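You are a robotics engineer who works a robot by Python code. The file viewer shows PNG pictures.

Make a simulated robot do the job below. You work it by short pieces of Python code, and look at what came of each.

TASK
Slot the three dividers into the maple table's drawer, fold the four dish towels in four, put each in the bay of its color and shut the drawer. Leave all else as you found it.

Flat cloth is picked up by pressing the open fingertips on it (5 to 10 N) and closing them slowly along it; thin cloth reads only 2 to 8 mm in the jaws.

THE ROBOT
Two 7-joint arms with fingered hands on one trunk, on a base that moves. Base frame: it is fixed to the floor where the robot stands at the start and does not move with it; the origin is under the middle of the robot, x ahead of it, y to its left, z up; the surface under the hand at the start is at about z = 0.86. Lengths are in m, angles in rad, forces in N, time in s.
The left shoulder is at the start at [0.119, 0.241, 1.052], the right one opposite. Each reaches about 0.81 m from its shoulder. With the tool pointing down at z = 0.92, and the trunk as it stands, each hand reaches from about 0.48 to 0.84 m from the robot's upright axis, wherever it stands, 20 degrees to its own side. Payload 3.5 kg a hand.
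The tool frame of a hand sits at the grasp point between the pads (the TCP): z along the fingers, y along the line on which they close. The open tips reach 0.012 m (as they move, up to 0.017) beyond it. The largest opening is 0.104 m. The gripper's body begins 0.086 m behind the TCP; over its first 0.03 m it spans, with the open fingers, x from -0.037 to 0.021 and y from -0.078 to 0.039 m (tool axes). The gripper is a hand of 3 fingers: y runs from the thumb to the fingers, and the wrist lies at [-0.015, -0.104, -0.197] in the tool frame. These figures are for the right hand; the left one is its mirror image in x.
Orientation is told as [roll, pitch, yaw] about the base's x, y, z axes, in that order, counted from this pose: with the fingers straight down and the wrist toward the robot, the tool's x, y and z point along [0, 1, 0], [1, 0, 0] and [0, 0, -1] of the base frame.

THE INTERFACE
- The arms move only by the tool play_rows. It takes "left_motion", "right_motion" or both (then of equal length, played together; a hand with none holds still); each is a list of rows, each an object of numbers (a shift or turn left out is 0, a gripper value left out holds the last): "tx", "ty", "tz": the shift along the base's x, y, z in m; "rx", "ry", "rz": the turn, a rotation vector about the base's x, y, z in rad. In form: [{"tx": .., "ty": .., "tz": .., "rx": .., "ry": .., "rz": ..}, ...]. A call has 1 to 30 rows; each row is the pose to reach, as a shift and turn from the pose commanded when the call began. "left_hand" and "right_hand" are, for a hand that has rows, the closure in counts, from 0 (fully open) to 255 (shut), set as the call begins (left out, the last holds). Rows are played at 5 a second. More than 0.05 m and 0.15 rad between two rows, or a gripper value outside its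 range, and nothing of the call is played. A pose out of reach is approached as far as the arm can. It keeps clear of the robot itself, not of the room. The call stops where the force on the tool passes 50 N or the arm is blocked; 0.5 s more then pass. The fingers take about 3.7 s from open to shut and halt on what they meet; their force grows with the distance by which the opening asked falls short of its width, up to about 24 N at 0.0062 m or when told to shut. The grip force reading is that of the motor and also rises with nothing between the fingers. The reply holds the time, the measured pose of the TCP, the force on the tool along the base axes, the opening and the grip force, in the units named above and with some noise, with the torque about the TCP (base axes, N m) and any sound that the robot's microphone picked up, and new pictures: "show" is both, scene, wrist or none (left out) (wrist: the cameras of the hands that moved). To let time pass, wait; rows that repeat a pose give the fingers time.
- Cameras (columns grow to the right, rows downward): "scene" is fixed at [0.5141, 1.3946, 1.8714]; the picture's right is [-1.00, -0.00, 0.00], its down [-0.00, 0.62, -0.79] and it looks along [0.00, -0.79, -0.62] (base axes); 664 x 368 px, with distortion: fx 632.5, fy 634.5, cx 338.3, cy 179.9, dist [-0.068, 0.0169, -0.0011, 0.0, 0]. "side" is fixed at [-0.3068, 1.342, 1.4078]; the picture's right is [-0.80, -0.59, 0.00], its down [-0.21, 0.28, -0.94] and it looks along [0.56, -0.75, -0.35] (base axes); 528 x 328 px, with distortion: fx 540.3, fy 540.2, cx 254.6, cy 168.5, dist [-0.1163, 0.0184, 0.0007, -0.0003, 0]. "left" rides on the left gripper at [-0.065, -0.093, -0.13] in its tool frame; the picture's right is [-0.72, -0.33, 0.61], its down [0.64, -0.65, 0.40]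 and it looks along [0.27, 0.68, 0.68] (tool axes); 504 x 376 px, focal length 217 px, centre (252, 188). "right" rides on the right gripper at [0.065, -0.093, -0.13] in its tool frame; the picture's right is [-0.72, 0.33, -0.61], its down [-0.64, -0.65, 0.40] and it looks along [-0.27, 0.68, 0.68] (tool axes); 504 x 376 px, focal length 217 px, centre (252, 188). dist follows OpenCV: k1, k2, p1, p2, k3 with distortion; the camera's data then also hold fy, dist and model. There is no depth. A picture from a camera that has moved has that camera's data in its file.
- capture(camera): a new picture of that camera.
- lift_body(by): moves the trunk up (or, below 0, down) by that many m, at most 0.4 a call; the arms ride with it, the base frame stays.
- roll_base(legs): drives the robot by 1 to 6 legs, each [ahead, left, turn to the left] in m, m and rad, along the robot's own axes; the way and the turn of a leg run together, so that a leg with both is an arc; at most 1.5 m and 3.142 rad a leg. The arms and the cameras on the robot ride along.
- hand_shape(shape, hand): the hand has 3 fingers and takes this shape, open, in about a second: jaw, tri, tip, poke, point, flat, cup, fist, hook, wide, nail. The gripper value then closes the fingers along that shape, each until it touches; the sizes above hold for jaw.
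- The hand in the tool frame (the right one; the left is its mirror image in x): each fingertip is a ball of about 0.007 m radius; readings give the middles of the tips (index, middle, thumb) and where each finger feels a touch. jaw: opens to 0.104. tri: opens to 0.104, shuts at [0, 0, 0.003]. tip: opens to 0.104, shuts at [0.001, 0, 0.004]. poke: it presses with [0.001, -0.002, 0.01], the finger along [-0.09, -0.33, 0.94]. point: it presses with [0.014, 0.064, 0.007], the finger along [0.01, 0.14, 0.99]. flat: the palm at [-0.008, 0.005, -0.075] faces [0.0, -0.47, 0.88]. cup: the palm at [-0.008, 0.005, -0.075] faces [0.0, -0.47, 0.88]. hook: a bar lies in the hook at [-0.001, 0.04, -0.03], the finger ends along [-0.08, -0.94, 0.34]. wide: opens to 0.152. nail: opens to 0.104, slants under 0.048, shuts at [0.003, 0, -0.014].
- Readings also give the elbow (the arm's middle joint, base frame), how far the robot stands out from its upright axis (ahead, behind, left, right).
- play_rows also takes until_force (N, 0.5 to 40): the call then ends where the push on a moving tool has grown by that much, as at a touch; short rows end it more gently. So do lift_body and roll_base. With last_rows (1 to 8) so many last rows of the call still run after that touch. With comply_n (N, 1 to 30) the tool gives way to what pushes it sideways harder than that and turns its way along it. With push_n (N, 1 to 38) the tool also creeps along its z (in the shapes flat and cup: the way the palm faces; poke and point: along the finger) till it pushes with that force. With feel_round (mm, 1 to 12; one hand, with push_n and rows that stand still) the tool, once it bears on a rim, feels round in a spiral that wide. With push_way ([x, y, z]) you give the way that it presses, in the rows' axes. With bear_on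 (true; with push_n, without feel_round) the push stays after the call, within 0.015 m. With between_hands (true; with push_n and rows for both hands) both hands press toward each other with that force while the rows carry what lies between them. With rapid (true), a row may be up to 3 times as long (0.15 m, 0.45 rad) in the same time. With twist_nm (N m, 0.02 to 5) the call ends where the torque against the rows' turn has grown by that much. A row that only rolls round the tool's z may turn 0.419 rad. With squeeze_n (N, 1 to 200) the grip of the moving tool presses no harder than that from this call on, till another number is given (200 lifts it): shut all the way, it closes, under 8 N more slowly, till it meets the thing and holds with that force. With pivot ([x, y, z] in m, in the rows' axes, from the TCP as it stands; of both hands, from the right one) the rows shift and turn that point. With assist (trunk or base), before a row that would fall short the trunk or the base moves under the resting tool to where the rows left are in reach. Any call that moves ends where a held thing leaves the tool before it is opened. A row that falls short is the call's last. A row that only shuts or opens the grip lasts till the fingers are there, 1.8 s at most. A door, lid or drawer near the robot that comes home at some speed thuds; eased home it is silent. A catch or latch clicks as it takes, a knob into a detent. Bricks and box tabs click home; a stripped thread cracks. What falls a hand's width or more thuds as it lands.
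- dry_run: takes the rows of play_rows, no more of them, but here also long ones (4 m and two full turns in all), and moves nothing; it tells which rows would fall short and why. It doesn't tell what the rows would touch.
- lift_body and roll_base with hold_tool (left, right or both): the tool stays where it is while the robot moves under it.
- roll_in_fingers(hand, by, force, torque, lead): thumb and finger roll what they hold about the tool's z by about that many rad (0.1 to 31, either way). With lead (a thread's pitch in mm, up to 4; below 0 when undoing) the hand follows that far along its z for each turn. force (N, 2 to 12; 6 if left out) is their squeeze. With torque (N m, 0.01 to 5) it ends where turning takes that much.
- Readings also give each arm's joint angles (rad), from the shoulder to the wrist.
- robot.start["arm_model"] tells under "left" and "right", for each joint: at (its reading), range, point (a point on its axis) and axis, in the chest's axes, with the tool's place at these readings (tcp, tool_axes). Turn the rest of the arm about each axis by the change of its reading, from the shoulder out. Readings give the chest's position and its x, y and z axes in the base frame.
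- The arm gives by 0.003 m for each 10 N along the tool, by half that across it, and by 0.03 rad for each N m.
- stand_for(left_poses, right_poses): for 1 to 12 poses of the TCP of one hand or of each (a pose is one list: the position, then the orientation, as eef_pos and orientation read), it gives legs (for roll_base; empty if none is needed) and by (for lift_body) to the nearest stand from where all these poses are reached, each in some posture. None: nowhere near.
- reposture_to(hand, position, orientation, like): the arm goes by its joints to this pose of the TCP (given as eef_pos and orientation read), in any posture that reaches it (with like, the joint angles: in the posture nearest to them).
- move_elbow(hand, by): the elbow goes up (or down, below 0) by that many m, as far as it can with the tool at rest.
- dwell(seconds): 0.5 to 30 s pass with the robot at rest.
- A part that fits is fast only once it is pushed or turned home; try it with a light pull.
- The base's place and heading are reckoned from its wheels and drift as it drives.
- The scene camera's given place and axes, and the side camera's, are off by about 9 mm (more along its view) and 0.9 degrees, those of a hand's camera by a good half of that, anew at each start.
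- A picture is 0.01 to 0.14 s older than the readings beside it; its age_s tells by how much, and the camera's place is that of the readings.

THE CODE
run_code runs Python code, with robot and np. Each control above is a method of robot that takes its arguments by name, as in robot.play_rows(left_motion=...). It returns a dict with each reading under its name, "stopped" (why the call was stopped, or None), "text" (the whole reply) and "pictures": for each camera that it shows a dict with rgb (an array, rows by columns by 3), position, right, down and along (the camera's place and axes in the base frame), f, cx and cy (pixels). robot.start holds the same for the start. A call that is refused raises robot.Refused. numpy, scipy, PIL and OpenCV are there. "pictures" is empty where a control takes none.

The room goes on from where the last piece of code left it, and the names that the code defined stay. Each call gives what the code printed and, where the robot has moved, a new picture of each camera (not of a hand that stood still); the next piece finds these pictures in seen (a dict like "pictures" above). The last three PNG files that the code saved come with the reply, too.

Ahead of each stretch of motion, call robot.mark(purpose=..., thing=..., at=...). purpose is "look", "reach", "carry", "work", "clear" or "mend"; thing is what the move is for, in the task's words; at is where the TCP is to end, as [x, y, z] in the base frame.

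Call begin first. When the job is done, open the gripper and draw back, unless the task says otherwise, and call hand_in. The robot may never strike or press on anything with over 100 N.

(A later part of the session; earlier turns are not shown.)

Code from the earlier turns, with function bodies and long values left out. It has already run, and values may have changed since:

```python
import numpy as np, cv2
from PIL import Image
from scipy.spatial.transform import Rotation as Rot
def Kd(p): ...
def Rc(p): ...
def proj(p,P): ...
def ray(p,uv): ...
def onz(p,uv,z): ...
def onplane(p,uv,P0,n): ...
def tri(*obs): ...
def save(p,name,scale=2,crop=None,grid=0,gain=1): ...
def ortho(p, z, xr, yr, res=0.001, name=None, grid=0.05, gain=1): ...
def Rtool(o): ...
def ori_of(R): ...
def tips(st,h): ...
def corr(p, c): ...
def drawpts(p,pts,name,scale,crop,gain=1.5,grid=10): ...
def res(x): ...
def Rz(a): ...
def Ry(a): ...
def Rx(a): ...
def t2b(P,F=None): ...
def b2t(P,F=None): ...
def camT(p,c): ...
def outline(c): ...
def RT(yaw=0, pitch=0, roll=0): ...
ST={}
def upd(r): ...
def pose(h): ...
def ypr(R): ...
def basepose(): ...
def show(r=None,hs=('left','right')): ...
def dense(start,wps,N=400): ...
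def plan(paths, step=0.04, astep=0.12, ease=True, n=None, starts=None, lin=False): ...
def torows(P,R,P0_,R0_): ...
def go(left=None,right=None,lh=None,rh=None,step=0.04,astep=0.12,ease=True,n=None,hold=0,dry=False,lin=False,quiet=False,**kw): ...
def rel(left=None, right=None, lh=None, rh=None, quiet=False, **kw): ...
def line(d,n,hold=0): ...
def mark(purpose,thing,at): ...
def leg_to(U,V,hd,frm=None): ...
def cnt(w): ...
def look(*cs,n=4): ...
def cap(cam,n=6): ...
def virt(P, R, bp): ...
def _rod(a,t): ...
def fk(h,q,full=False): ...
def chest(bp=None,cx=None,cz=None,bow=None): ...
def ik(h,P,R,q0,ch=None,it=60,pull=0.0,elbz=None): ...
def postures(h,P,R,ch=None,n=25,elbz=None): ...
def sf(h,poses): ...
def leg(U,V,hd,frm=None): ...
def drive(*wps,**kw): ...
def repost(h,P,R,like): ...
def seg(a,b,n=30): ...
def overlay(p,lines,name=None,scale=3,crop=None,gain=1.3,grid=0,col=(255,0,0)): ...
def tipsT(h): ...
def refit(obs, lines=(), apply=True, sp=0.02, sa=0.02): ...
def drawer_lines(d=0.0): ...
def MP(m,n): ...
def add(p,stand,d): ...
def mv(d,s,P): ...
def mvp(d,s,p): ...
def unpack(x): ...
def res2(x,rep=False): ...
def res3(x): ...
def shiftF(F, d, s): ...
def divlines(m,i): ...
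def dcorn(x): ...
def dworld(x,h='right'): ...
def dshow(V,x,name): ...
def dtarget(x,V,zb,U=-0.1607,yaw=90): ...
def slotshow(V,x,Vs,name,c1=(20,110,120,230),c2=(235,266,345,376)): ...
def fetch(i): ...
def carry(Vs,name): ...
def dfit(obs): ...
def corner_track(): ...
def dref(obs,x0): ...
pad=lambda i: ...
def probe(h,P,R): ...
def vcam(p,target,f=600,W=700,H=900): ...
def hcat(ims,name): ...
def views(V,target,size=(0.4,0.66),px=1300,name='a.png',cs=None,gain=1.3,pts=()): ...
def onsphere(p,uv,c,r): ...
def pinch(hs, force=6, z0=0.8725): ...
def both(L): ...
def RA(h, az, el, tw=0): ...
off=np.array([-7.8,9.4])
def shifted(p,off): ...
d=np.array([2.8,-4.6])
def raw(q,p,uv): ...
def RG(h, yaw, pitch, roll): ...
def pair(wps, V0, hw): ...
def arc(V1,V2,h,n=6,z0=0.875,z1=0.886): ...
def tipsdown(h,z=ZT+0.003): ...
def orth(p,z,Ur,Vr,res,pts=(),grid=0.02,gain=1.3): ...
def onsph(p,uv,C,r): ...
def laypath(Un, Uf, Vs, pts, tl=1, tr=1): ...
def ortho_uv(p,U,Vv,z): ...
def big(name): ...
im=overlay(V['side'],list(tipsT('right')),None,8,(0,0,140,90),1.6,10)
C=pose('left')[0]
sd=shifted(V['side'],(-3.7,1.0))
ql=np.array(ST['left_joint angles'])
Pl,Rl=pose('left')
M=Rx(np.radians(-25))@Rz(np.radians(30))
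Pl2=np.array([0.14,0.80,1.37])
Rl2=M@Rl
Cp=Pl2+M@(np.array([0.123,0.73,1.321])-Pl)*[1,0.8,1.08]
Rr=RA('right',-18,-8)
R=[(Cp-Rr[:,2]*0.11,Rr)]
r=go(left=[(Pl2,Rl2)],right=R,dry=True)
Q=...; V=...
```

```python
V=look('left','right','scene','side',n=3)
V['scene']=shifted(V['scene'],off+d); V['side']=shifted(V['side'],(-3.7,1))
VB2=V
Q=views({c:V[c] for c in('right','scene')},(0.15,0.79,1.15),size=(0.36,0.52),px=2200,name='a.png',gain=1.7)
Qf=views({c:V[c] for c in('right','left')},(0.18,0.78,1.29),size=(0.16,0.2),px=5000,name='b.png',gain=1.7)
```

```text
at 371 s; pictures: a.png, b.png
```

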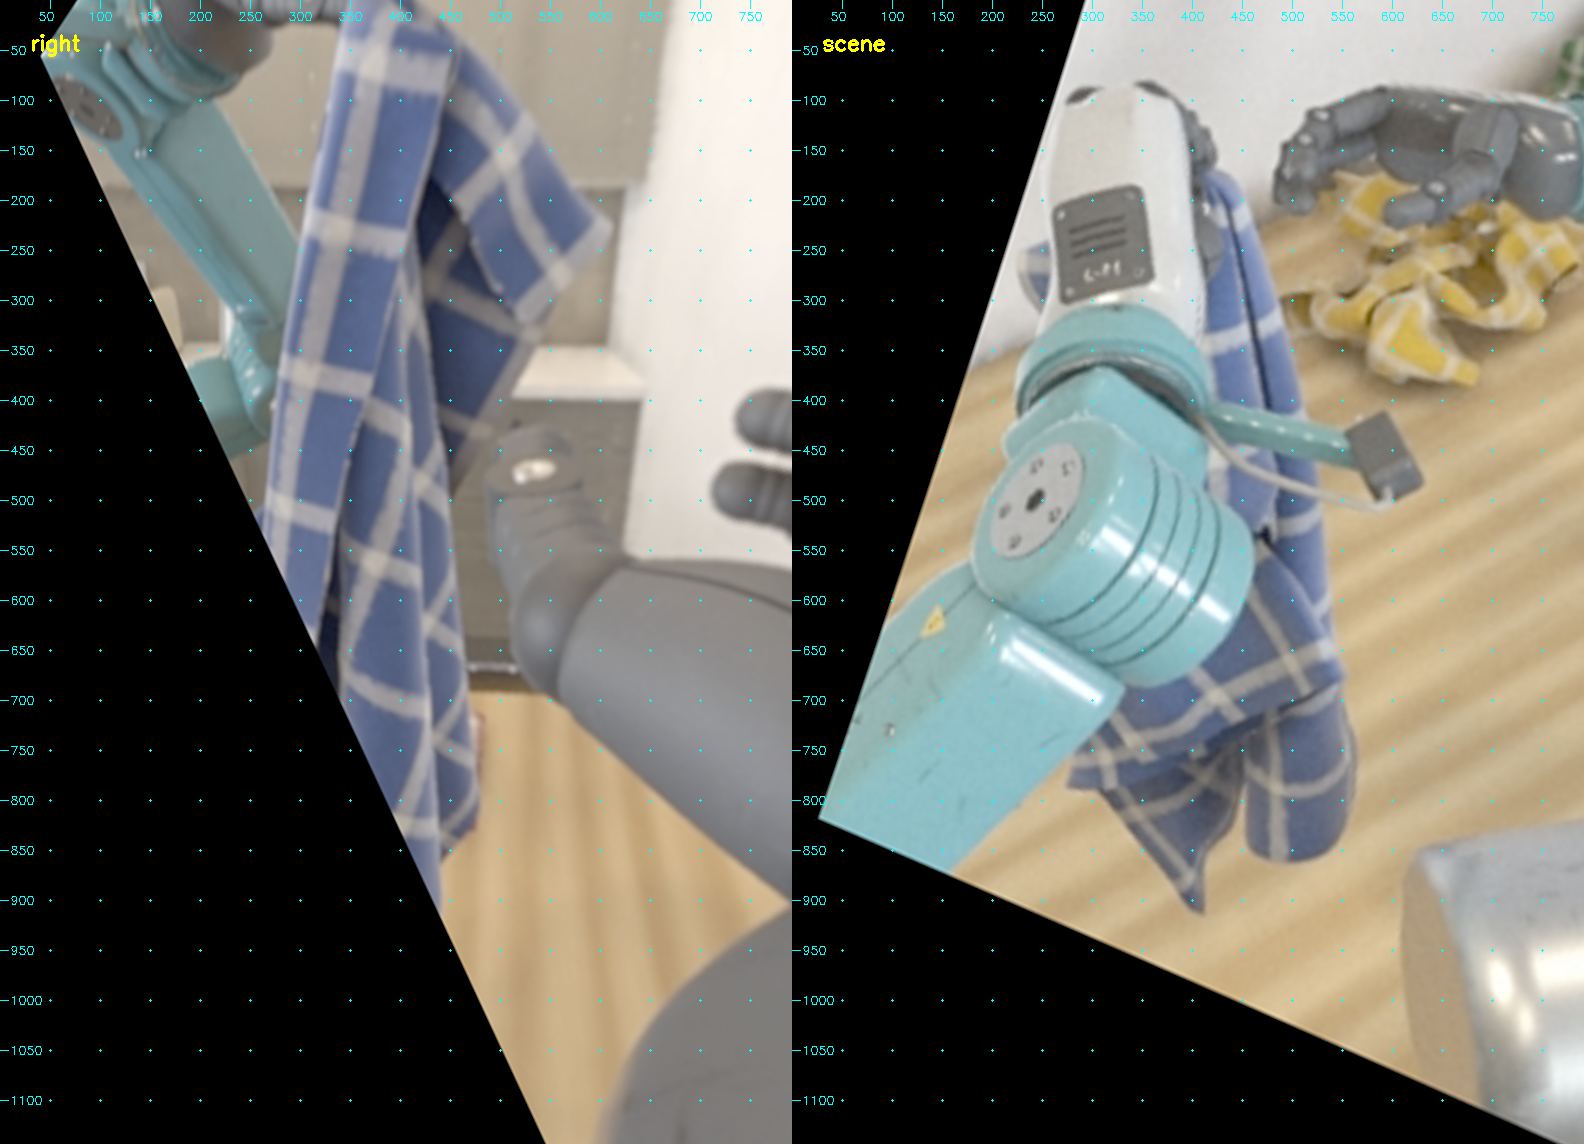

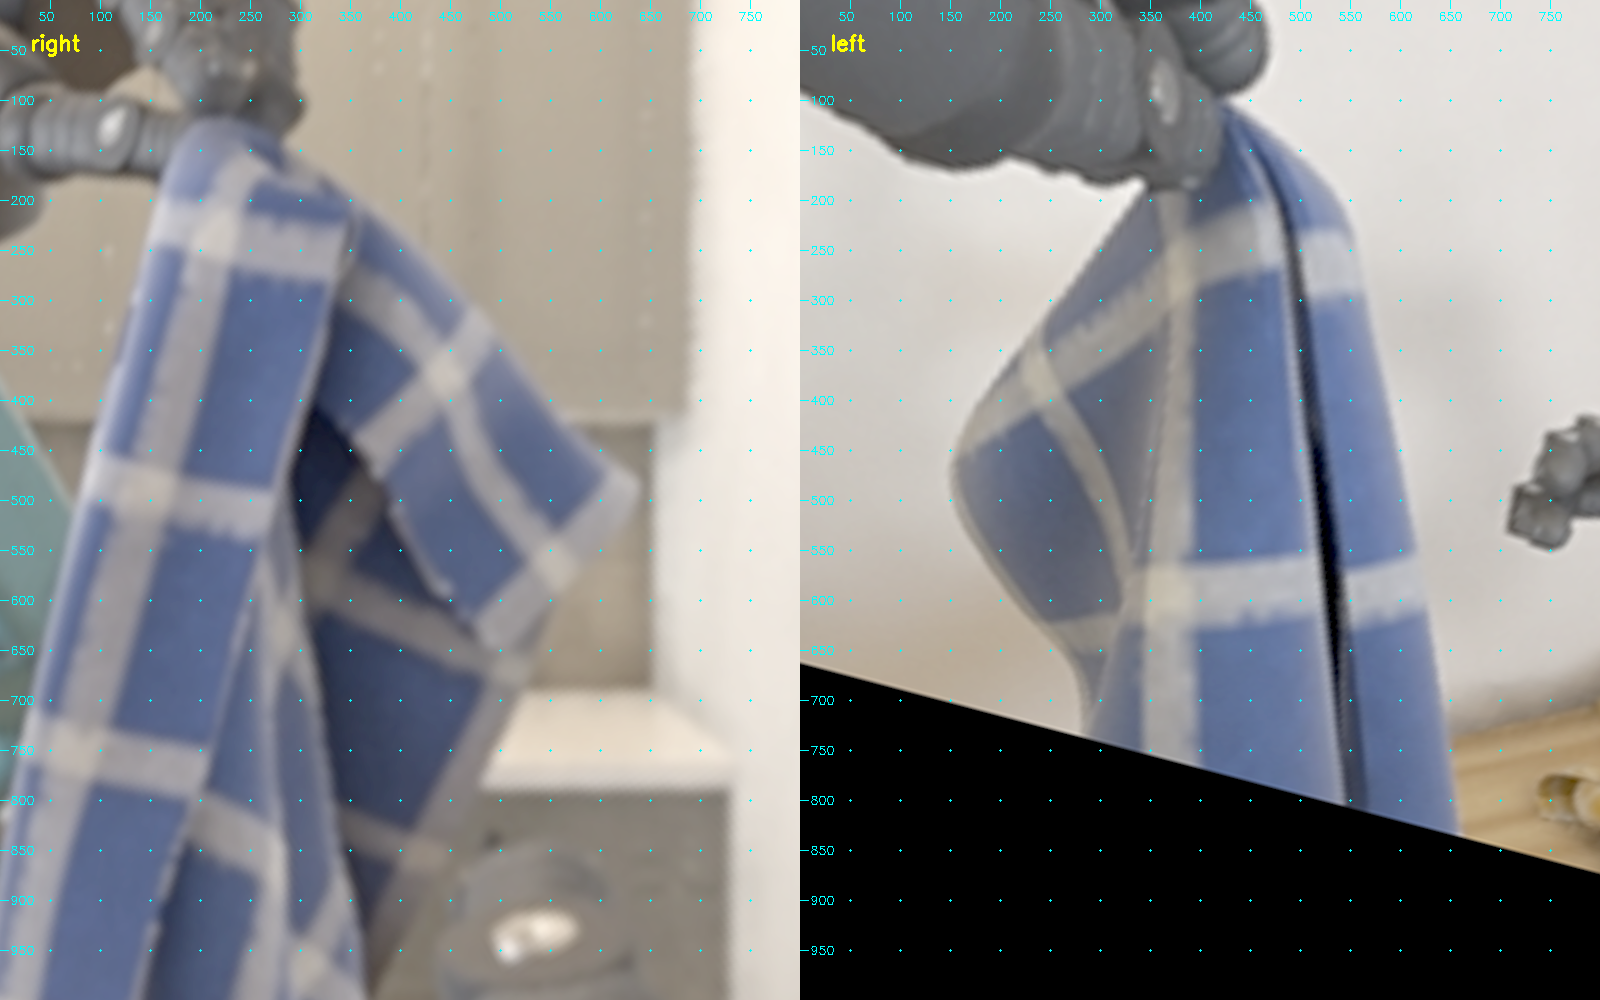

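```python
from scipy.optimize import least_squares
F_,e=tri((Qf['right'],(635,490)),(Qf['left'],(152,470))); print('fold',F_,e)
for a,b in[((505,665),(255,635)),((478,322),(238,355))]: print(tri((Qf['right'],a),(Qf['left'],b)))
M2=np.array([[0,0,0],[0.026,0.003,0],[0.026,0.052,0],[0,0.052,0.]]); uv=np.array([(497,660),(555,565),(448,375),(365,445)])
C=pose('left')[0]
for s in range(6):
    rng=np.random.default_rng(s)
    def res(x):
        X=M2@Rot.from_rotvec(x[:3]).as_matrix().T+x[3:]
        return np.r_[((proj(Qf['right'],X)-uv)/8).ravel(),(np.linalg.norm(X[1]-F_)-0.027)/0.004]
    o=least_squares(res,np.r_[rng.normal(size=3),0.2,0.77,1.26]); X=M2@Rot.from_rotvec(o.x[:3]).as_matrix().T+o.x[3:]
    print(round(o.cost,2),X.round(3).tolist(),Rot.from_rotvec(o.x[:3]).as_matrix()[:,2].round(2),np.linalg.norm(X[0]-C).round(3))
ql=np.array(ST['left_joint angles'])
for P_ in[(0.03,0.80,1.36),(0.08,0.80,1.34),(0.12,0.82,1.30)]:
    s=''
    for yaw in(-90,-105,-120,-135):
        for pit in(25,44):
            q,e,elb,m=ik('left',P_,RT(yaw,pit),ql,None,100,0.3); s+=' (%d,%d):%s'%(yaw,pit,'%.2f'%m if e<0.002 else '--')
    print(P_,s)
```

```text
fold [0.2327 0.8214 1.2879] [17.0, 16.9]
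(array([0.203 , 0.8058, 1.2533]), [1.3, 1.3])
(array([0.1961, 0.8075, 1.3234]), [23.1, 25.9])
5.27 [[0.2, 0.812, 1.258], [0.215, 0.8, 1.275], [0.19, 0.813, 1.315], [0.173, 0.825, 1.301]] [-0.55 -0.83 -0.08] 0.127
0.66 [[0.2, 0.79, 1.258], [0.214, 0.804, 1.275], [0.19, 0.79, 1.315], [0.174, 0.776, 1.301]] [ 0.61 -0.79  0.11] 0.127
5.27 [[0.2, 0.812, 1.258], [0.215, 0.8, 1.275], [0.19, 0.813, 1.315], [0.173, 0.825, 1.301]] [-0.55 -0.83 -0.08] 0.127
5.27 [[0.2, 0.812, 1.258], [0.215, 0.8, 1.275], [0.19, 0.813, 1.315], [0.173, 0.825, 1.301]] [-0.55 -0.83 -0.08] 0.127
0.66 [[0.2, 0.79, 1.258], [0.214, 0.804, 1.275], [0.19, 0.79, 1.315], [0.174, 0.776, 1.301]] [ 0.61 -0.79  0.11] 0.127
5.27 [[0.2, 0.812, 1.258], [0.215, 0.8, 1.275], [0.19, 0.813, 1.315], [0.173, 0.825, 1.301]] [-0.55 -0.83 -0.08] 0.127
(0.03, 0.8, 1.36)  (-90,25):0.44 (-90,44):0.57 (-105,25):0.25 (-105,44):0.45 (-120,25):-- (-120,44):0.31 (-135,25):-- (-135,44):--
(0.08, 0.8, 1.34)  (-90,25):0.41 (-90,44):0.55 (-105,25):-- (-105,44):0.42 (-120,25):-- (-120,44):-- (-135,25):-- (-135,44):--
(0.12, 0.82, 1.3)  (-90,25):0.45 (-90,44):0.60 (-105,25):-- (-105,44):0.46 (-120,25):-- (-120,44):-- (-135,25):-- (-135,44):--
at 371 s; pictures: none, as the robot has not moved
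```

```python
def handpts(h,P,R):
    s=1 if h=='right' else -1
    L_=[(0,0,0,0.012),(0,0.03,-0.04,0.02),(0,-0.04,-0.05,0.02),(-0.008,-0.02,-0.1,0.045),(-0.012,-0.06,-0.15,0.05),(-0.015,-0.104,-0.197,0.055),(0.065,-0.093,-0.13,0.025)]
    return [(np.array(P)+R@np.array([s*x,y,z]),r) for x,y,z,r in L_]
def gap(Pl,Rl,Pr,Rr): return min((round(np.linalg.norm(a-b)-ra-rb,3),i,j) for i,(a,ra) in enumerate(handpts('left',Pl,Rl)) for j,(b,rb) in enumerate(handpts('right',Pr,Rr)))
G=np.array([0.203,0.79,1.283]); qr=np.array(ST['right_joint angles'])
for az in(25,38,50):
    for el in(-10,-25,-40):
        Rr=RA('right',az,el); q,e,elb,m=ik('right',G,Rr,qr,None,150,0.3); q2,e2,_,m2=ik('right',G-Rr[:,2]*0.06,Rr,q,None,150,0.3)
        print(az,el,'%.3f %.2f | %.3f %.2f'%(e,m,e2,m2),q.round(1),gap(*pose('left'),G,Rr),gap(*pose('left'),G-Rr[:,2]*0.06,Rr))
```

```text
25 -10 0.191 0.00 | 0.193 0.00 [ 3.   0.6 -2.6  2.2  2.9  0.6  1.2] (np.float64(0.071), 0, 2) (np.float64(0.098), 0, 0)
25 -25 0.099 0.00 | 0.068 0.00 [ 2.7  0.8 -2.   2.2  2.9  0.9  0.8] (np.float64(0.082), 0, 2) (np.float64(0.109), 0, 0)
25 -40 0.010 0.00 | 0.000 0.09 [ 1.9  0.7 -1.3  2.2  2.9  1.1  0.5] (np.float64(0.083), 0, 0) (np.float64(0.118), 0, 0)
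38 -10 0.219 0.00 | 0.109 0.00 [ 1.6  0.3 -0.5  2.3  2.9  1.6 -0.8] (np.float64(0.067), 0, 2) (np.float64(0.092), 0, 0)
38 -25 0.066 0.00 | 0.108 0.00 [ 1.3 -0.1 -0.3  2.2  2.9  1.3 -1.1] (np.float64(0.078), 0, 2) (np.float64(0.103), 0, 0)
38 -40 0.000 0.09 | 0.000 0.11 [ 1.4  0.3 -0.7  2.2  2.8  1.2 -0.3] (np.float64(0.083), 0, 0) (np.float64(0.114), 0, 0)
50 -10 0.000 0.00 | 0.000 0.00 [ 1.5 -0.2 -0.4  2.2  2.9  1.7 -1.3] (np.float64(0.049), 2, 6) (np.float64(0.086), 0, 0)
50 -25 0.000 0.11 | 0.000 0.08 [ 1.4 -0.  -0.5  2.2  2.8  1.5 -0.9] (np.float64(0.073), 2, 6) (np.float64(0.099), 0, 0)
50 -40 0.000 0.35 | 0.000 0.16 [ 1.3  0.1 -0.7  2.1  2.5  1.3 -0.5] (np.float64(0.083), 0, 0) (np.float64(0.11), 0, 0)
at 371 s; pictures: none, as the robot has not moved
```

```python
Pl,Rl=pose('left')
for rot in(25,40,55):
  for Pn in[(0.14,0.80,1.37),(0.17,0.84,1.34),(0.12,0.85,1.36)]:
    M=Rz(np.radians(rot)); q,e,elb,m=ik('left',Pn,M@Rl,ql,None,150,0.3); Gn=np.array(Pn)+M@(G-Pl); s=''
    for el in(-15,-35):
        Rr=RA('right',45-rot,el); q1,e1,_,m1_=ik('right',Gn,Rr,qr,None,150,0.3); s+=' | el%d %.3f %.2f %s'%(el,e1,m1_,q1.round(1))
    print(rot,Pn,'%.3f %.2f'%(e,m),q.round(1),s)
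```

```text
25 (0.14, 0.8, 1.37) 0.000 0.42 [ 2.5  0.1 -1.1  1.7  0.6 -1.6  1.5]  | el-15 0.082 0.00 [ 3.   0.6 -2.4  2.1  2.9  0.7  1.2] | el-35 0.035 0.00 [ 2.2  0.7 -1.6  2.1  2.9  1.   0.7]
25 (0.17, 0.84, 1.34) 0.000 0.46 [ 2.4  0.3 -1.1  1.8  0.6 -1.5  1.5]  | el-15 0.063 0.00 [ 2.9  0.5 -2.4  2.   2.9  0.8  1.1] | el-35 0.000 0.01 [ 1.9  0.6 -1.4  2.   2.8  1.   0.5]
25 (0.12, 0.85, 1.36) 0.000 0.38 [ 2.5  0.3 -1.   1.9  0.7 -1.6  1.5]  | el-15 0.096 0.00 [ 3.   0.4 -2.4  2.2  2.9  0.8  1.1] | el-35 0.040 0.00 [ 1.9  0.5 -1.2  2.2  2.9  1.1  0.3]
40 (0.14, 0.8, 1.37) 0.000 0.23 [ 2.7  0.  -1.2  1.5  0.6 -1.8  1.6]  | el-15 0.000 0.09 [ 2.8  0.8 -2.1  2.   2.8  0.4  1.2] | el-35 0.000 0.14 [ 2.3  0.8 -1.7  2.1  2.7  0.7  1. ]
40 (0.17, 0.84, 1.34) 0.000 0.25 [ 2.5  0.2 -1.2  1.7  0.6 -1.8  1.6]  | el-15 0.000 0.11 [ 2.6  0.6 -2.1  1.9  2.7  0.4  1.1] | el-35 0.000 0.23 [ 2.1  0.6 -1.6  1.9  2.6  0.7  1. ]
40 (0.12, 0.85, 1.36) 0.000 0.18 [ 2.7  0.2 -1.2  1.7  0.7 -1.8  1.6]  | el-15 0.005 0.00 [ 2.8  0.6 -2.2  2.   2.9  0.5  1.2] | el-35 0.000 0.05 [ 2.2  0.6 -1.6  2.1  2.8  0.8  0.9]
55 (0.14, 0.8, 1.37) 0.000 0.10 [ 2.8 -0.2 -1.3  1.3  0.7 -1.9  1.6]  | el-15 0.000 0.68 [ 1.9  0.7 -1.1  1.8  1.5 -0.3  1.9] | el-35 0.000 0.56 [ 2.1  0.8 -1.6  1.9  2.3  0.4  1.5]
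55 (0.17, 0.84, 1.34) 0.000 0.10 [ 2.7 -0.  -1.4  1.5  0.7 -1.9  1.7]  | el-15 0.000 0.76 [ 2.2  0.7 -1.6  1.7  1.9  0.   1.7] | el-35 0.000 0.65 [ 2.   0.6 -1.5  1.8  2.2  0.4  1.4]
55 (0.12, 0.85, 1.36) 0.000 0.04 [ 2.8  0.  -1.4  1.6  0.8 -2.   1.7]  | el-15 0.000 0.44 [ 2.5  0.7 -1.9  1.9  2.4  0.2  1.5] | el-35 0.000 0.39 [ 2.2  0.7 -1.6  2.   2.5  0.6  1.3]
at 371 s; pictures: none, as the robot has not moved
```

```python
import io,contextlib
def dryq(**kw):
    with contextlib.redirect_stdout(io.StringIO()): r=go(dry=True,**kw)
    return r['text'].split('\n')[0][:230]
for rot,Pn in[(0,(0.2,0.82,1.29)),(20,(0.2,0.82,1.29)),(35,(0.2,0.82,1.29)),(45,(0.2,0.82,1.29))]:
    M=Rz(np.radians(rot)); Gn=np.array(Pn)+M@(G-Pl)
    for el in(-10,-30):
        Rr=RA('right',42-rot,el)
        q1,e1,_,m1_=ik('right',Gn,Rr,[1.8,0.5,-1,2,1.0,-1.2,2.1],None,150,0.3)
        print(rot,el,Gn.round(3),dryq(left=[(Pn,M@Rl),(Pn,M@Rl)],right=[(Gn-Rr[:,2]*0.07,Rr),(Gn,Rr)]),'%.3f %.2f'%(e1,m1_),q1.round(1))
```

```text
0 -10 [0.262 0.81  1.203] every row is in reach 0.000 0.42 [ 1.3  0.1 -0.5  2.1 -0.1 -1.3  2.2]
0 -30 [0.262 0.81  1.203] every row is in reach 0.000 0.38 [ 1.1 -0.  -0.5  2.  -0.4 -0.9  2.4]
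20 -10 [0.262 0.832 1.203] every row is in reach 0.000 0.52 [ 1.3  0.2 -0.4  2.   0.4 -1.1  2. ]
20 -30 [0.262 0.832 1.203] every row is in reach 0.000 0.45 [ 1.1  0.  -0.4  2.   0.1 -0.7  2.2]
35 -10 [0.257 0.847 1.203] every row is in reach 0.000 0.66 [ 1.4  0.3 -0.5  1.9  0.8 -0.8  1.9]
35 -30 [0.257 0.847 1.203] every row is in reach 0.000 0.55 [ 1.1  0.1 -0.4  1.9  0.6 -0.6  2. ]
45 -10 [0.251 0.857 1.203] every row is in reach 0.000 0.78 [ 1.5  0.5 -0.6  1.7  1.2 -0.6  1.7]
45 -30 [0.251 0.857 1.203] every row is in reach 0.000 0.67 [ 1.2  0.3 -0.5  1.8  1.  -0.4  1.8]
at 371 s; pictures: scene, side
```

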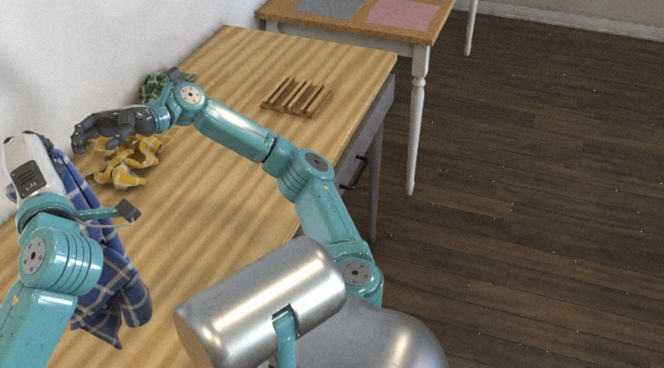

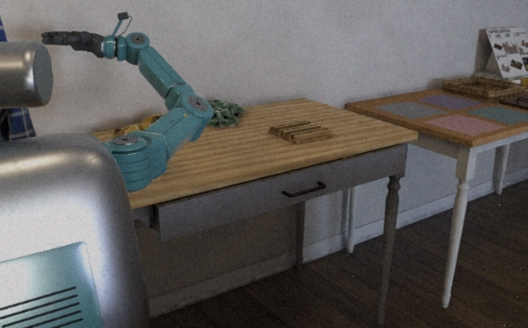

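```python
rot=15; Pn=np.array([0.21,0.805,1.30]); M=Rz(np.radians(rot)); Gn=Pn+M@(G-Pl); Rr=RA('right',27,-22)
print(Gn,dryq(left=[(Pn,M@Rl)]*2,right=[(Gn-Rr[:,2]*0.10,Rr),(Gn,Rr)]))
mark('reach','blue dish towel',Gn)
go(left=[(Pn,M@Rl)],right=[(Gn-Rr[:,2]*0.10,Rr)],rh=cnt(0.024),step=0.025,astep=0.11)
def lk(*cs,n=1):
    V=look(*cs,n=n)
    if 'scene' in V: V['scene']=shifted(V['scene'],OFF['scene'])
    if 'side' in V: V['side']=shifted(V['side'],OFF['side'])
    return V
OFF={'scene':off+d,'side':np.array([-3.7,1.0])}
V=lk('left','right','scene',n=1); V=lk('left','right','scene',n=1); V=lk('left','right','scene',n=1)
Q1=views(V,Gn,size=(0.16,0.2),px=3800,name='a.png',gain=1.7,pts=[Gn]+list(tipsT('right')))
```

```text
[0.2727 0.8112 1.2131] every row is in reach
t=373.3 stopped=None base [-0.37   0.861 -0.068] chest z 1.0541
  left [0.2096 0.8047 1.2995] [  3.8  54.7 -35. ] F [-0.3  0.2 -0.6] w 0.0 gf 24.4 elb [0.04 1.14 1.14] q [2.1, 0.21, -0.93, 1.78, 0.46, -1.34, 1.33]
  right [0.2299 0.7286 1.1757] [-26.5   0.4 112.1] F [-2.9 -0.4 -4.9] w 0.0227 gf 0.1 elb [-0.08  0.38  1.12] q [2.35, 1.02, -2.0, 2.23, 2.76, 0.84, 0.75]
  | left joints allow a turn about the tool's z of: [2.443, -2.094]
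  | right joints allow a turn about the tool's z of: [0.524, -6.283]
at 377 s; pictures: scene, right, left, side, a.png
```

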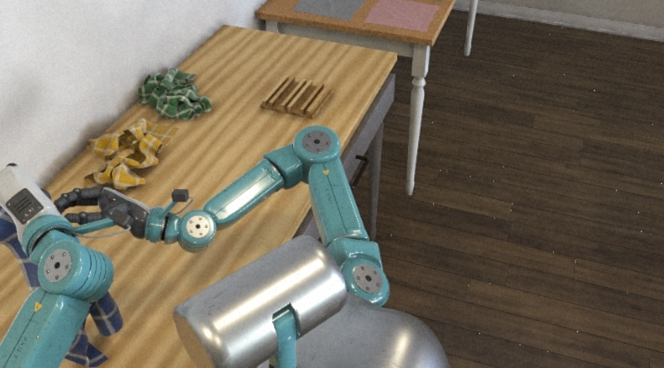

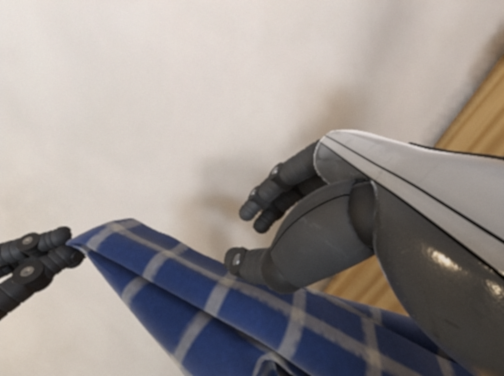

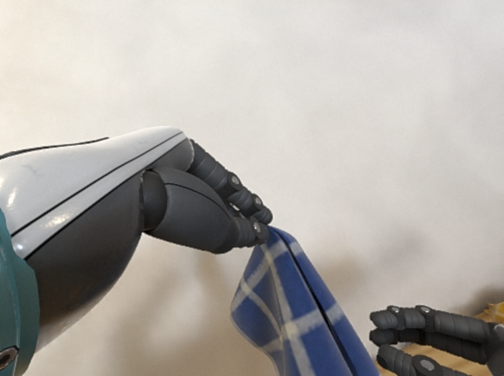

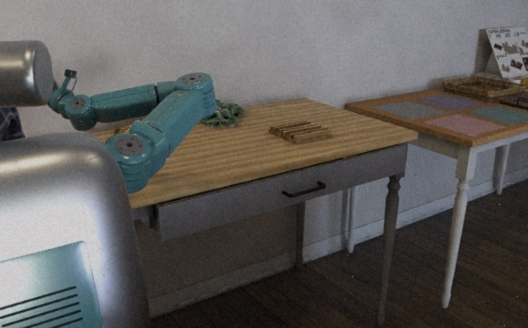

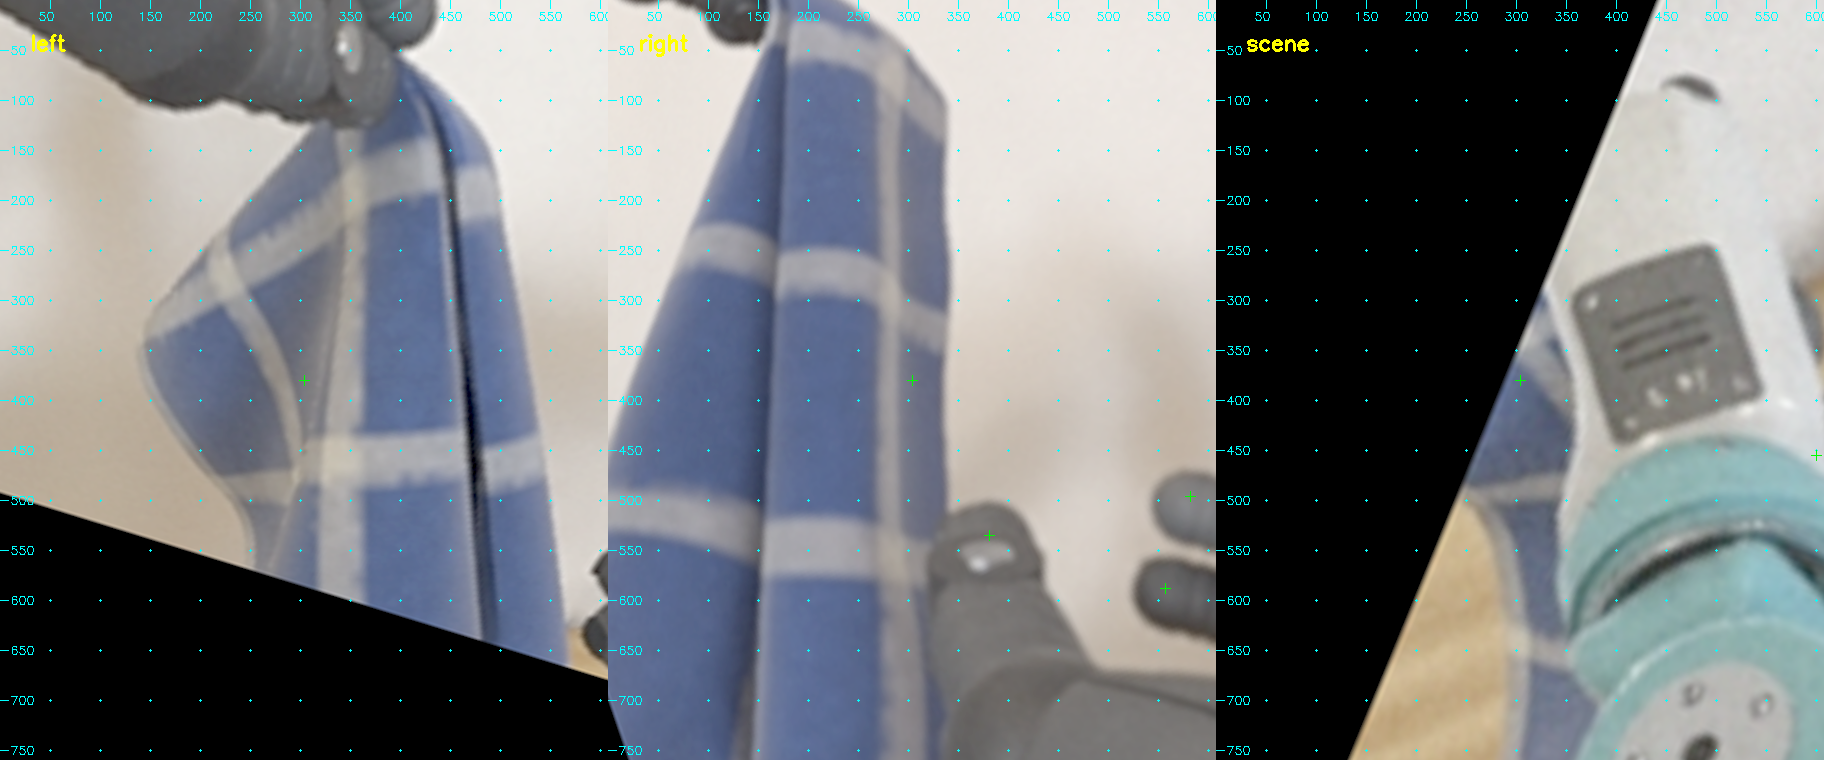

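```python
def moved(p,Pa,Pb,M):
    q=dict(p); q['position']=Pb+M@(p['position']-Pa)
    for k in('right','down','along'): q[k]=M@p[k]
    return q
qo=moved(Qf['right'],Pl,pose('left')[0],M)
for n,a,b in[('e1',(335,255),(337,125)),('e2',(272,518),(340,335)),('x1',(212,240),(285,78)),('x2',(155,492),(283,298)),('x3',(85,755),(285,555))]:
    print(n,tri((qo,a),(Q1['right'],b)))
X=np.array([[0.2,0.79,1.258],[0.214,0.804,1.275],[0.19,0.79,1.315],[0.174,0.776,1.301],[0.203,0.806,1.253]])
Xn=pose('left')[0]+(X-Pl)@M.T; print(Xn); print(tipsT('right'),V['right']['position'])
```

```text
e1 (array([0.2451, 0.776 , 1.2657]), [1.8, 1.6])
e2 (array([0.2355, 0.7674, 1.2162]), [2.8, 2.5])
x1 (array([0.2227, 0.7708, 1.2682]), [4.3, 4.1])
x2 (array([0.2142, 0.7632, 1.2205]), [5.3, 5.3])
x3 (array([0.2045, 0.7532, 1.1736]), [1.0, 1.1])
[[0.2694 0.8101 1.1876]
 [0.2793 0.8273 1.2046]
 [0.2598 0.8075 1.2446]
 [0.2479 0.7899 1.2306]
 [0.2682 0.8264 1.1826]]
[[0.2473 0.7214 1.183 ]
 [0.2498 0.7281 1.1665]
 [0.2136 0.7402 1.1768]] [0.0884 0.6429 1.1838]
at 377 s; pictures: none, as the robot has not moved
```

```python
Gn=np.array([0.268,0.812,1.209]); Rr=RA('right',-10,-12)
t=dryq(right=[(Gn-Rr[:,2]*0.065+[0.005,0,0],Rr),(Gn,Rr)]); print(t)
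if 'every' in t:
    go(right=[(Gn-Rr[:,2]*0.065+[0.005,0,0],Rr)],rh=cnt(0.028),step=0.025,astep=0.11)
    V=lk('left','right',n=1); V=lk('left','right',n=2)
    Q1=views(V,Gn,size=(0.16,0.18),px=5000,name='a.png',gain=1.7,pts=list(Xn)+list(tipsT('right')))
```

```text
every row is in reach
t=378.8 stopped=None base [-0.37   0.861 -0.068] chest z 1.0547
  right [0.2835 0.7491 1.1958] [  9.8   0.1 102.1] F [-2.4 -1.  -2.9] w 0.0269 gf 0.1 elb [-0.01  0.45  0.99] q [1.54, 0.68, -0.72, 1.43, 2.19, -0.66, 0.9]
  | right joints allow a turn about the tool's z of: [1.396, -1.571]
at 379 s; pictures: scene, right, side, a.png
```

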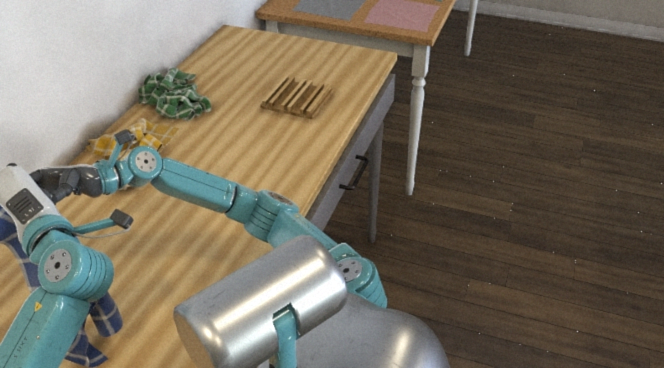

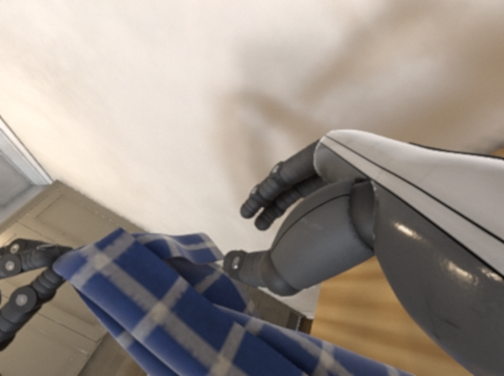

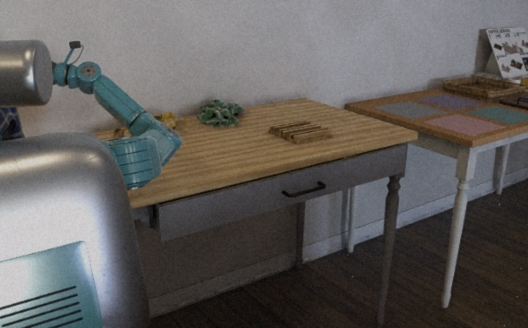

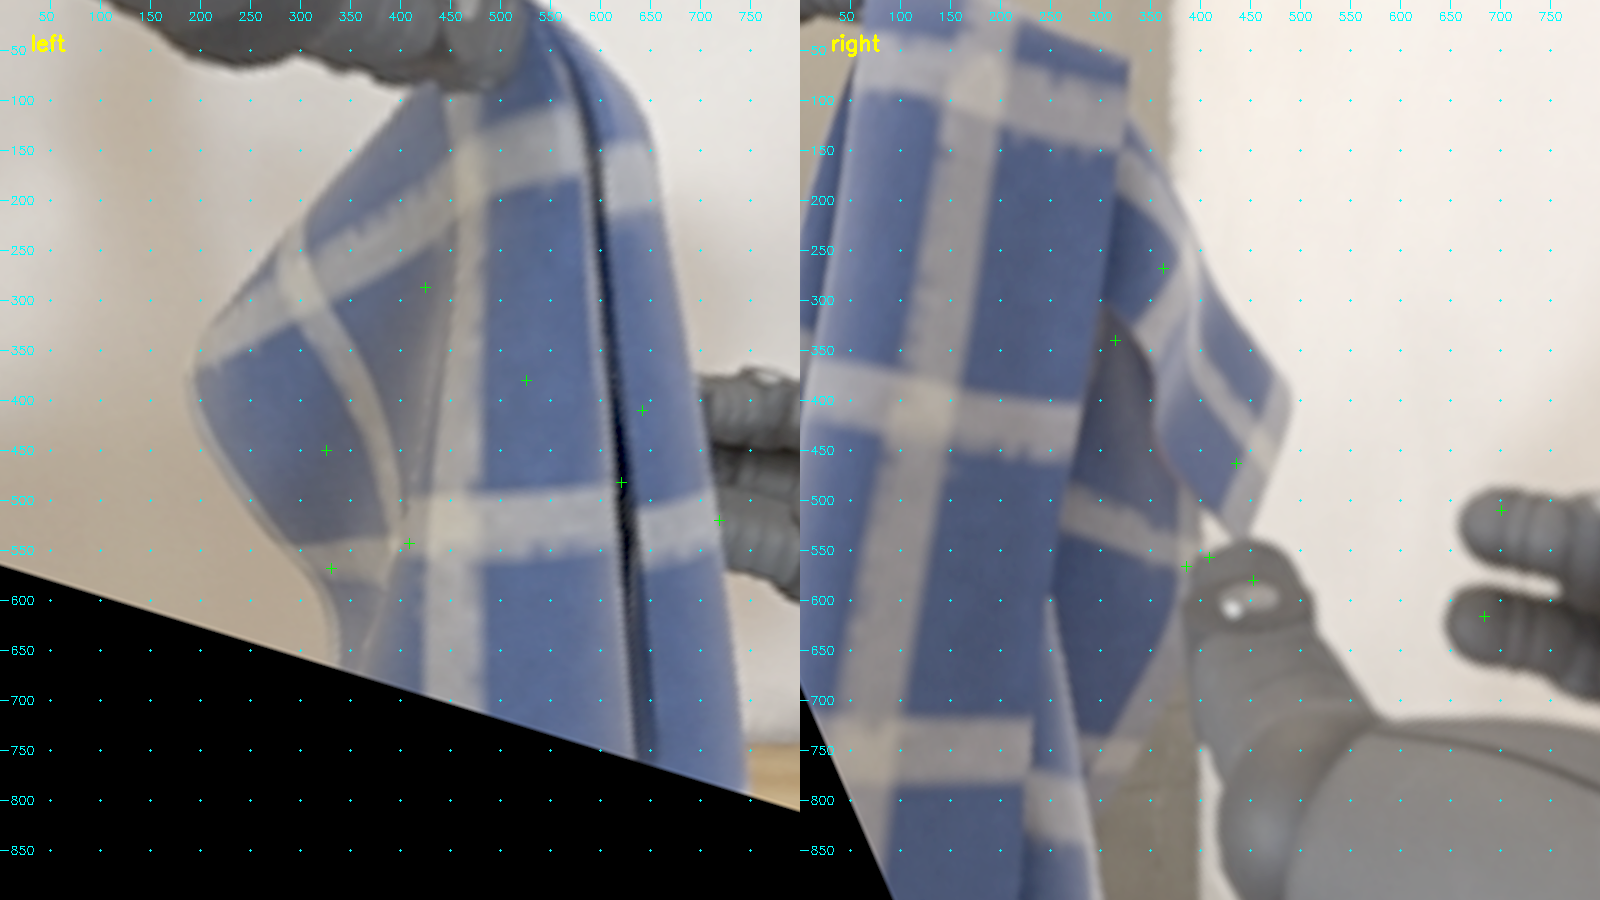

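```python
for n,a,b in[('corner',(497,660),(443,548)),('P2',(555,565),(462,447)),('P3',(448,375),(390,285)),('P4',(365,445),(340,340)),('fold',(635,490),(488,385)),('far',(505,665),(385,560)),('far2',(425,855),(320,750)),('panel',(272,518),(272,430)),('panel3',(205,785),(230,750))]:
    print(n,tri((qo,a),(Q1['right'],b)))
print(tri((Q1['left'],(310,562)),(Q1['right'],(385,560))))
print(tri((Q1['left'],(200,352)),(Q1['right'],(485,385))))
```

```text
corner (array([0.2726, 0.7961, 1.1899]), [9.5, 9.9])
P2 (array([0.2813, 0.8137, 1.2076]), [7.9, 8.0])
P3 (array([0.2625, 0.7954, 1.2425]), [9.6, 10.5])
P4 (array([0.2503, 0.778 , 1.2304]), [0.5, 0.6])
fold (array([0.295 , 0.8402, 1.2211]), [0.6, 0.6])
far (array([0.2681, 0.8278, 1.1834]), [1.7, 1.7])
far2 (array([0.2523, 0.8207, 1.1436]), [7.8, 8.2])
panel (array([0.2374, 0.7619, 1.2169]), [0.4, 0.4])
panel3 (array([0.2295, 0.7503, 1.1715]), [7.7, 9.8])
(array([0.2689, 0.8307, 1.1834]), [1.0, 1.0])
(array([0.2987, 0.8552, 1.2202]), [1.3, 1.2])
at 379 s; pictures: none, as the robot has not moved
```

```python
Gn=np.array([0.268,0.799,1.214]); Rr=RA('right',-8,-12)
go(right=[(Gn-Rr[:,2]*0.025+[0.002,0,0],Rr),(Gn,Rr)],rh=cnt(0.034),step=0.015)
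V=lk('left','right',n=1)
Q2=views(V,Gn,size=(0.16,0.18),px=5000,name='a.png',gain=1.7,pts=list(tipsT('right')))
```

```text
t=380.3 stopped=None base [-0.37   0.861 -0.068] chest z 1.0546
  right [0.2683 0.7999 1.2142] [  7.8  -0.2 102.1] F [-1.8 -1.1 -2.8] w 0.0323 gf 0.1 elb [-0.    0.45  1.02] q [1.65, 0.68, -0.88, 1.57, 2.01, -0.46, 1.17]
  | right joints allow a turn about the tool's z of: [1.571, -1.745]
at 381 s; pictures: scene, right, side, a.png
```

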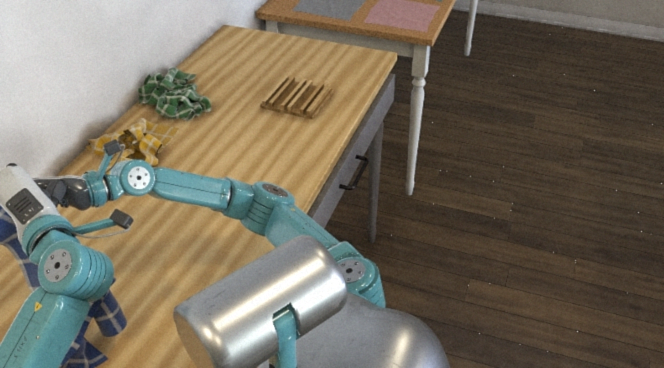

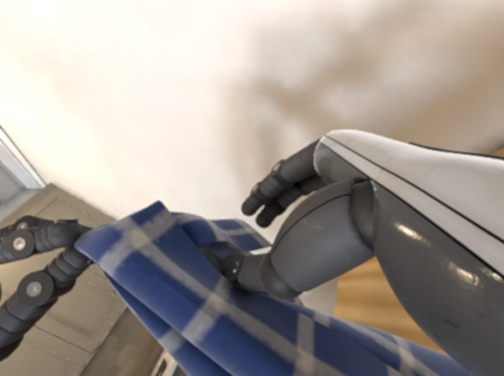

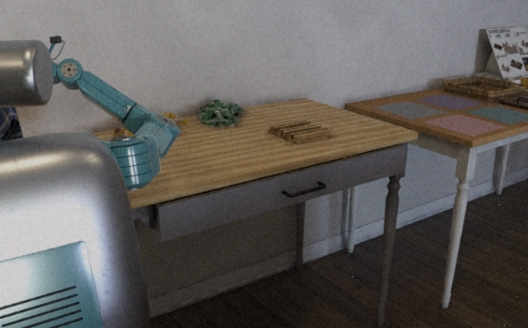

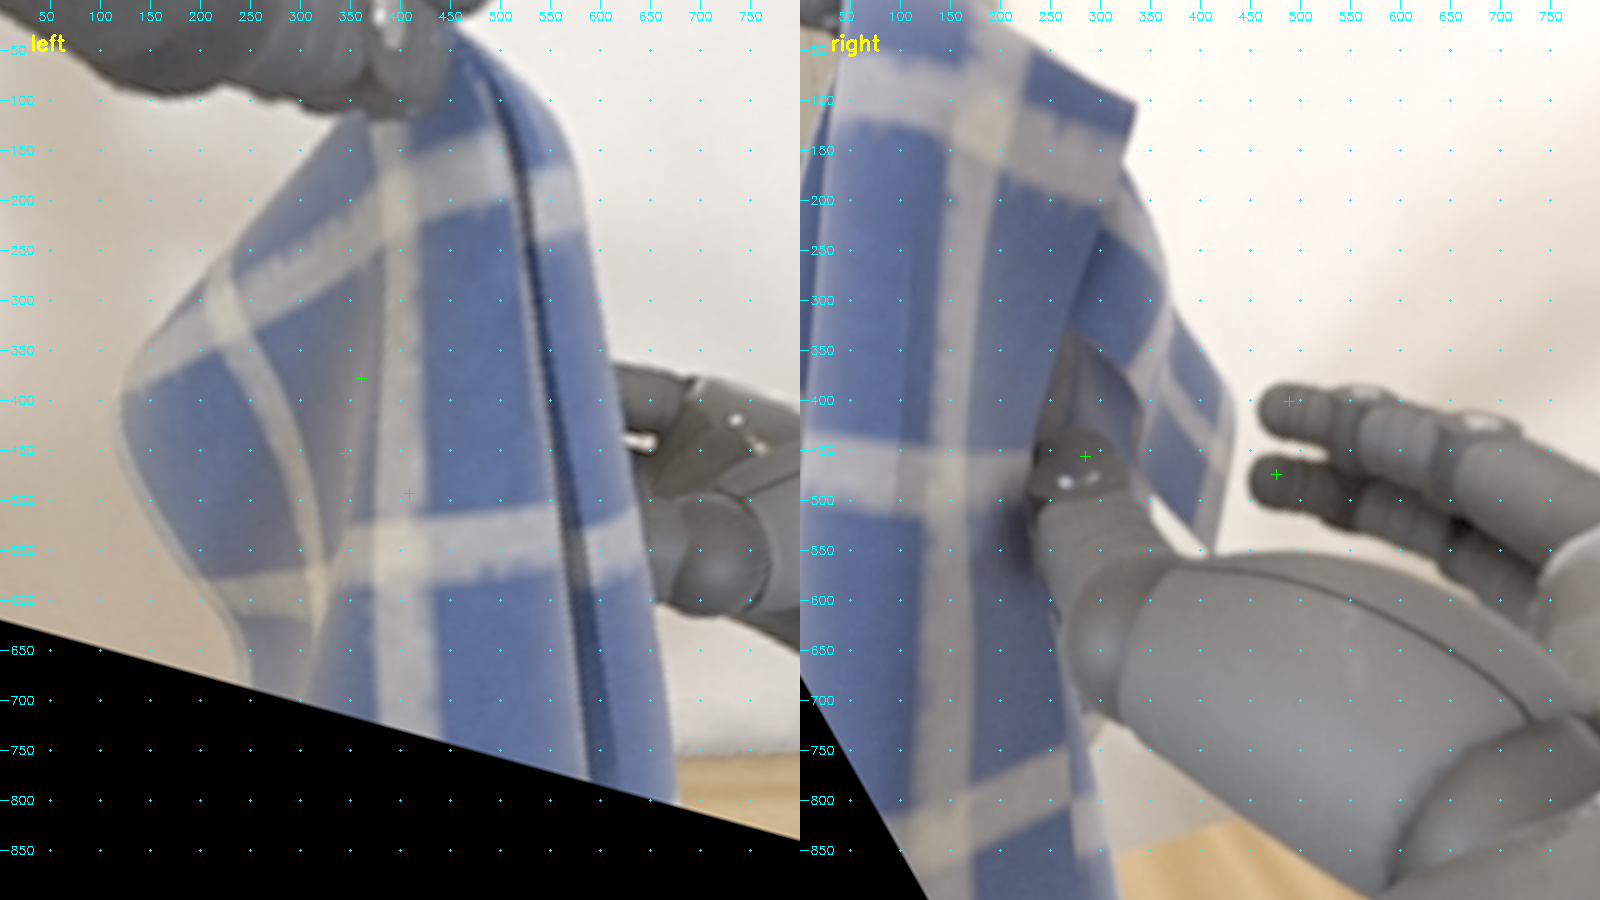

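```python
Pr,Rr_=pose('right'); ok=[]
for n,a,b in[('corner',(443,548),(410,553)),('P2',(462,447),(412,447)),('P3',(390,285),(362,325)),('P4',(340,340),(330,385))]:
    X,e=tri((Q1['right'],a),(Q2['right'],b)); print(n,X,e,((X-Pr)@Rr_).round(3)); ok.append((X-Pr)@Rr_)
if (ok[0][2]+ok[3][2])/2<-0.006:
    rel(right=[(0,0,0)]*2,rh=255); print(ST['right_fingertips'])
    V=lk('left','right',n=1)
    Q3=views(V,Gn,size=(0.16,0.18),px=5000,name='a.png',gain=1.7,pts=list(tipsT('right')))
```

```text
corner [0.2757 0.8093 1.1887] [3.9, 3.6] [-0.027  0.009  0.003]
P2 [0.286  0.8309 1.2074] [1.3, 1.2] [-0.012  0.022  0.026]
P3 [0.2637 0.8057 1.2399] [8.6, 8.3] [ 0.024 -0.004  0.012]
P4 [0.252  0.7928 1.2296] [7.1, 7.0] [ 0.016 -0.017 -0.001]
at 381 s; pictures: none, as the robot has not moved
```

```python
V=lk('left','right',n=3)
Q2=views(V,Gn,size=(0.16,0.18),px=5000,name='a.png',gain=1.7,pts=[(0.2987,0.8552,1.2202),(0.2689,0.8307,1.1834)])
Qa_=views({'left':Q1['left'],'l2':V['left']},Gn,size=(0.16,0.18),px=5000,name='b.png',gain=1.7)
```

```text
at 382 s; pictures: a.png, b.png
```

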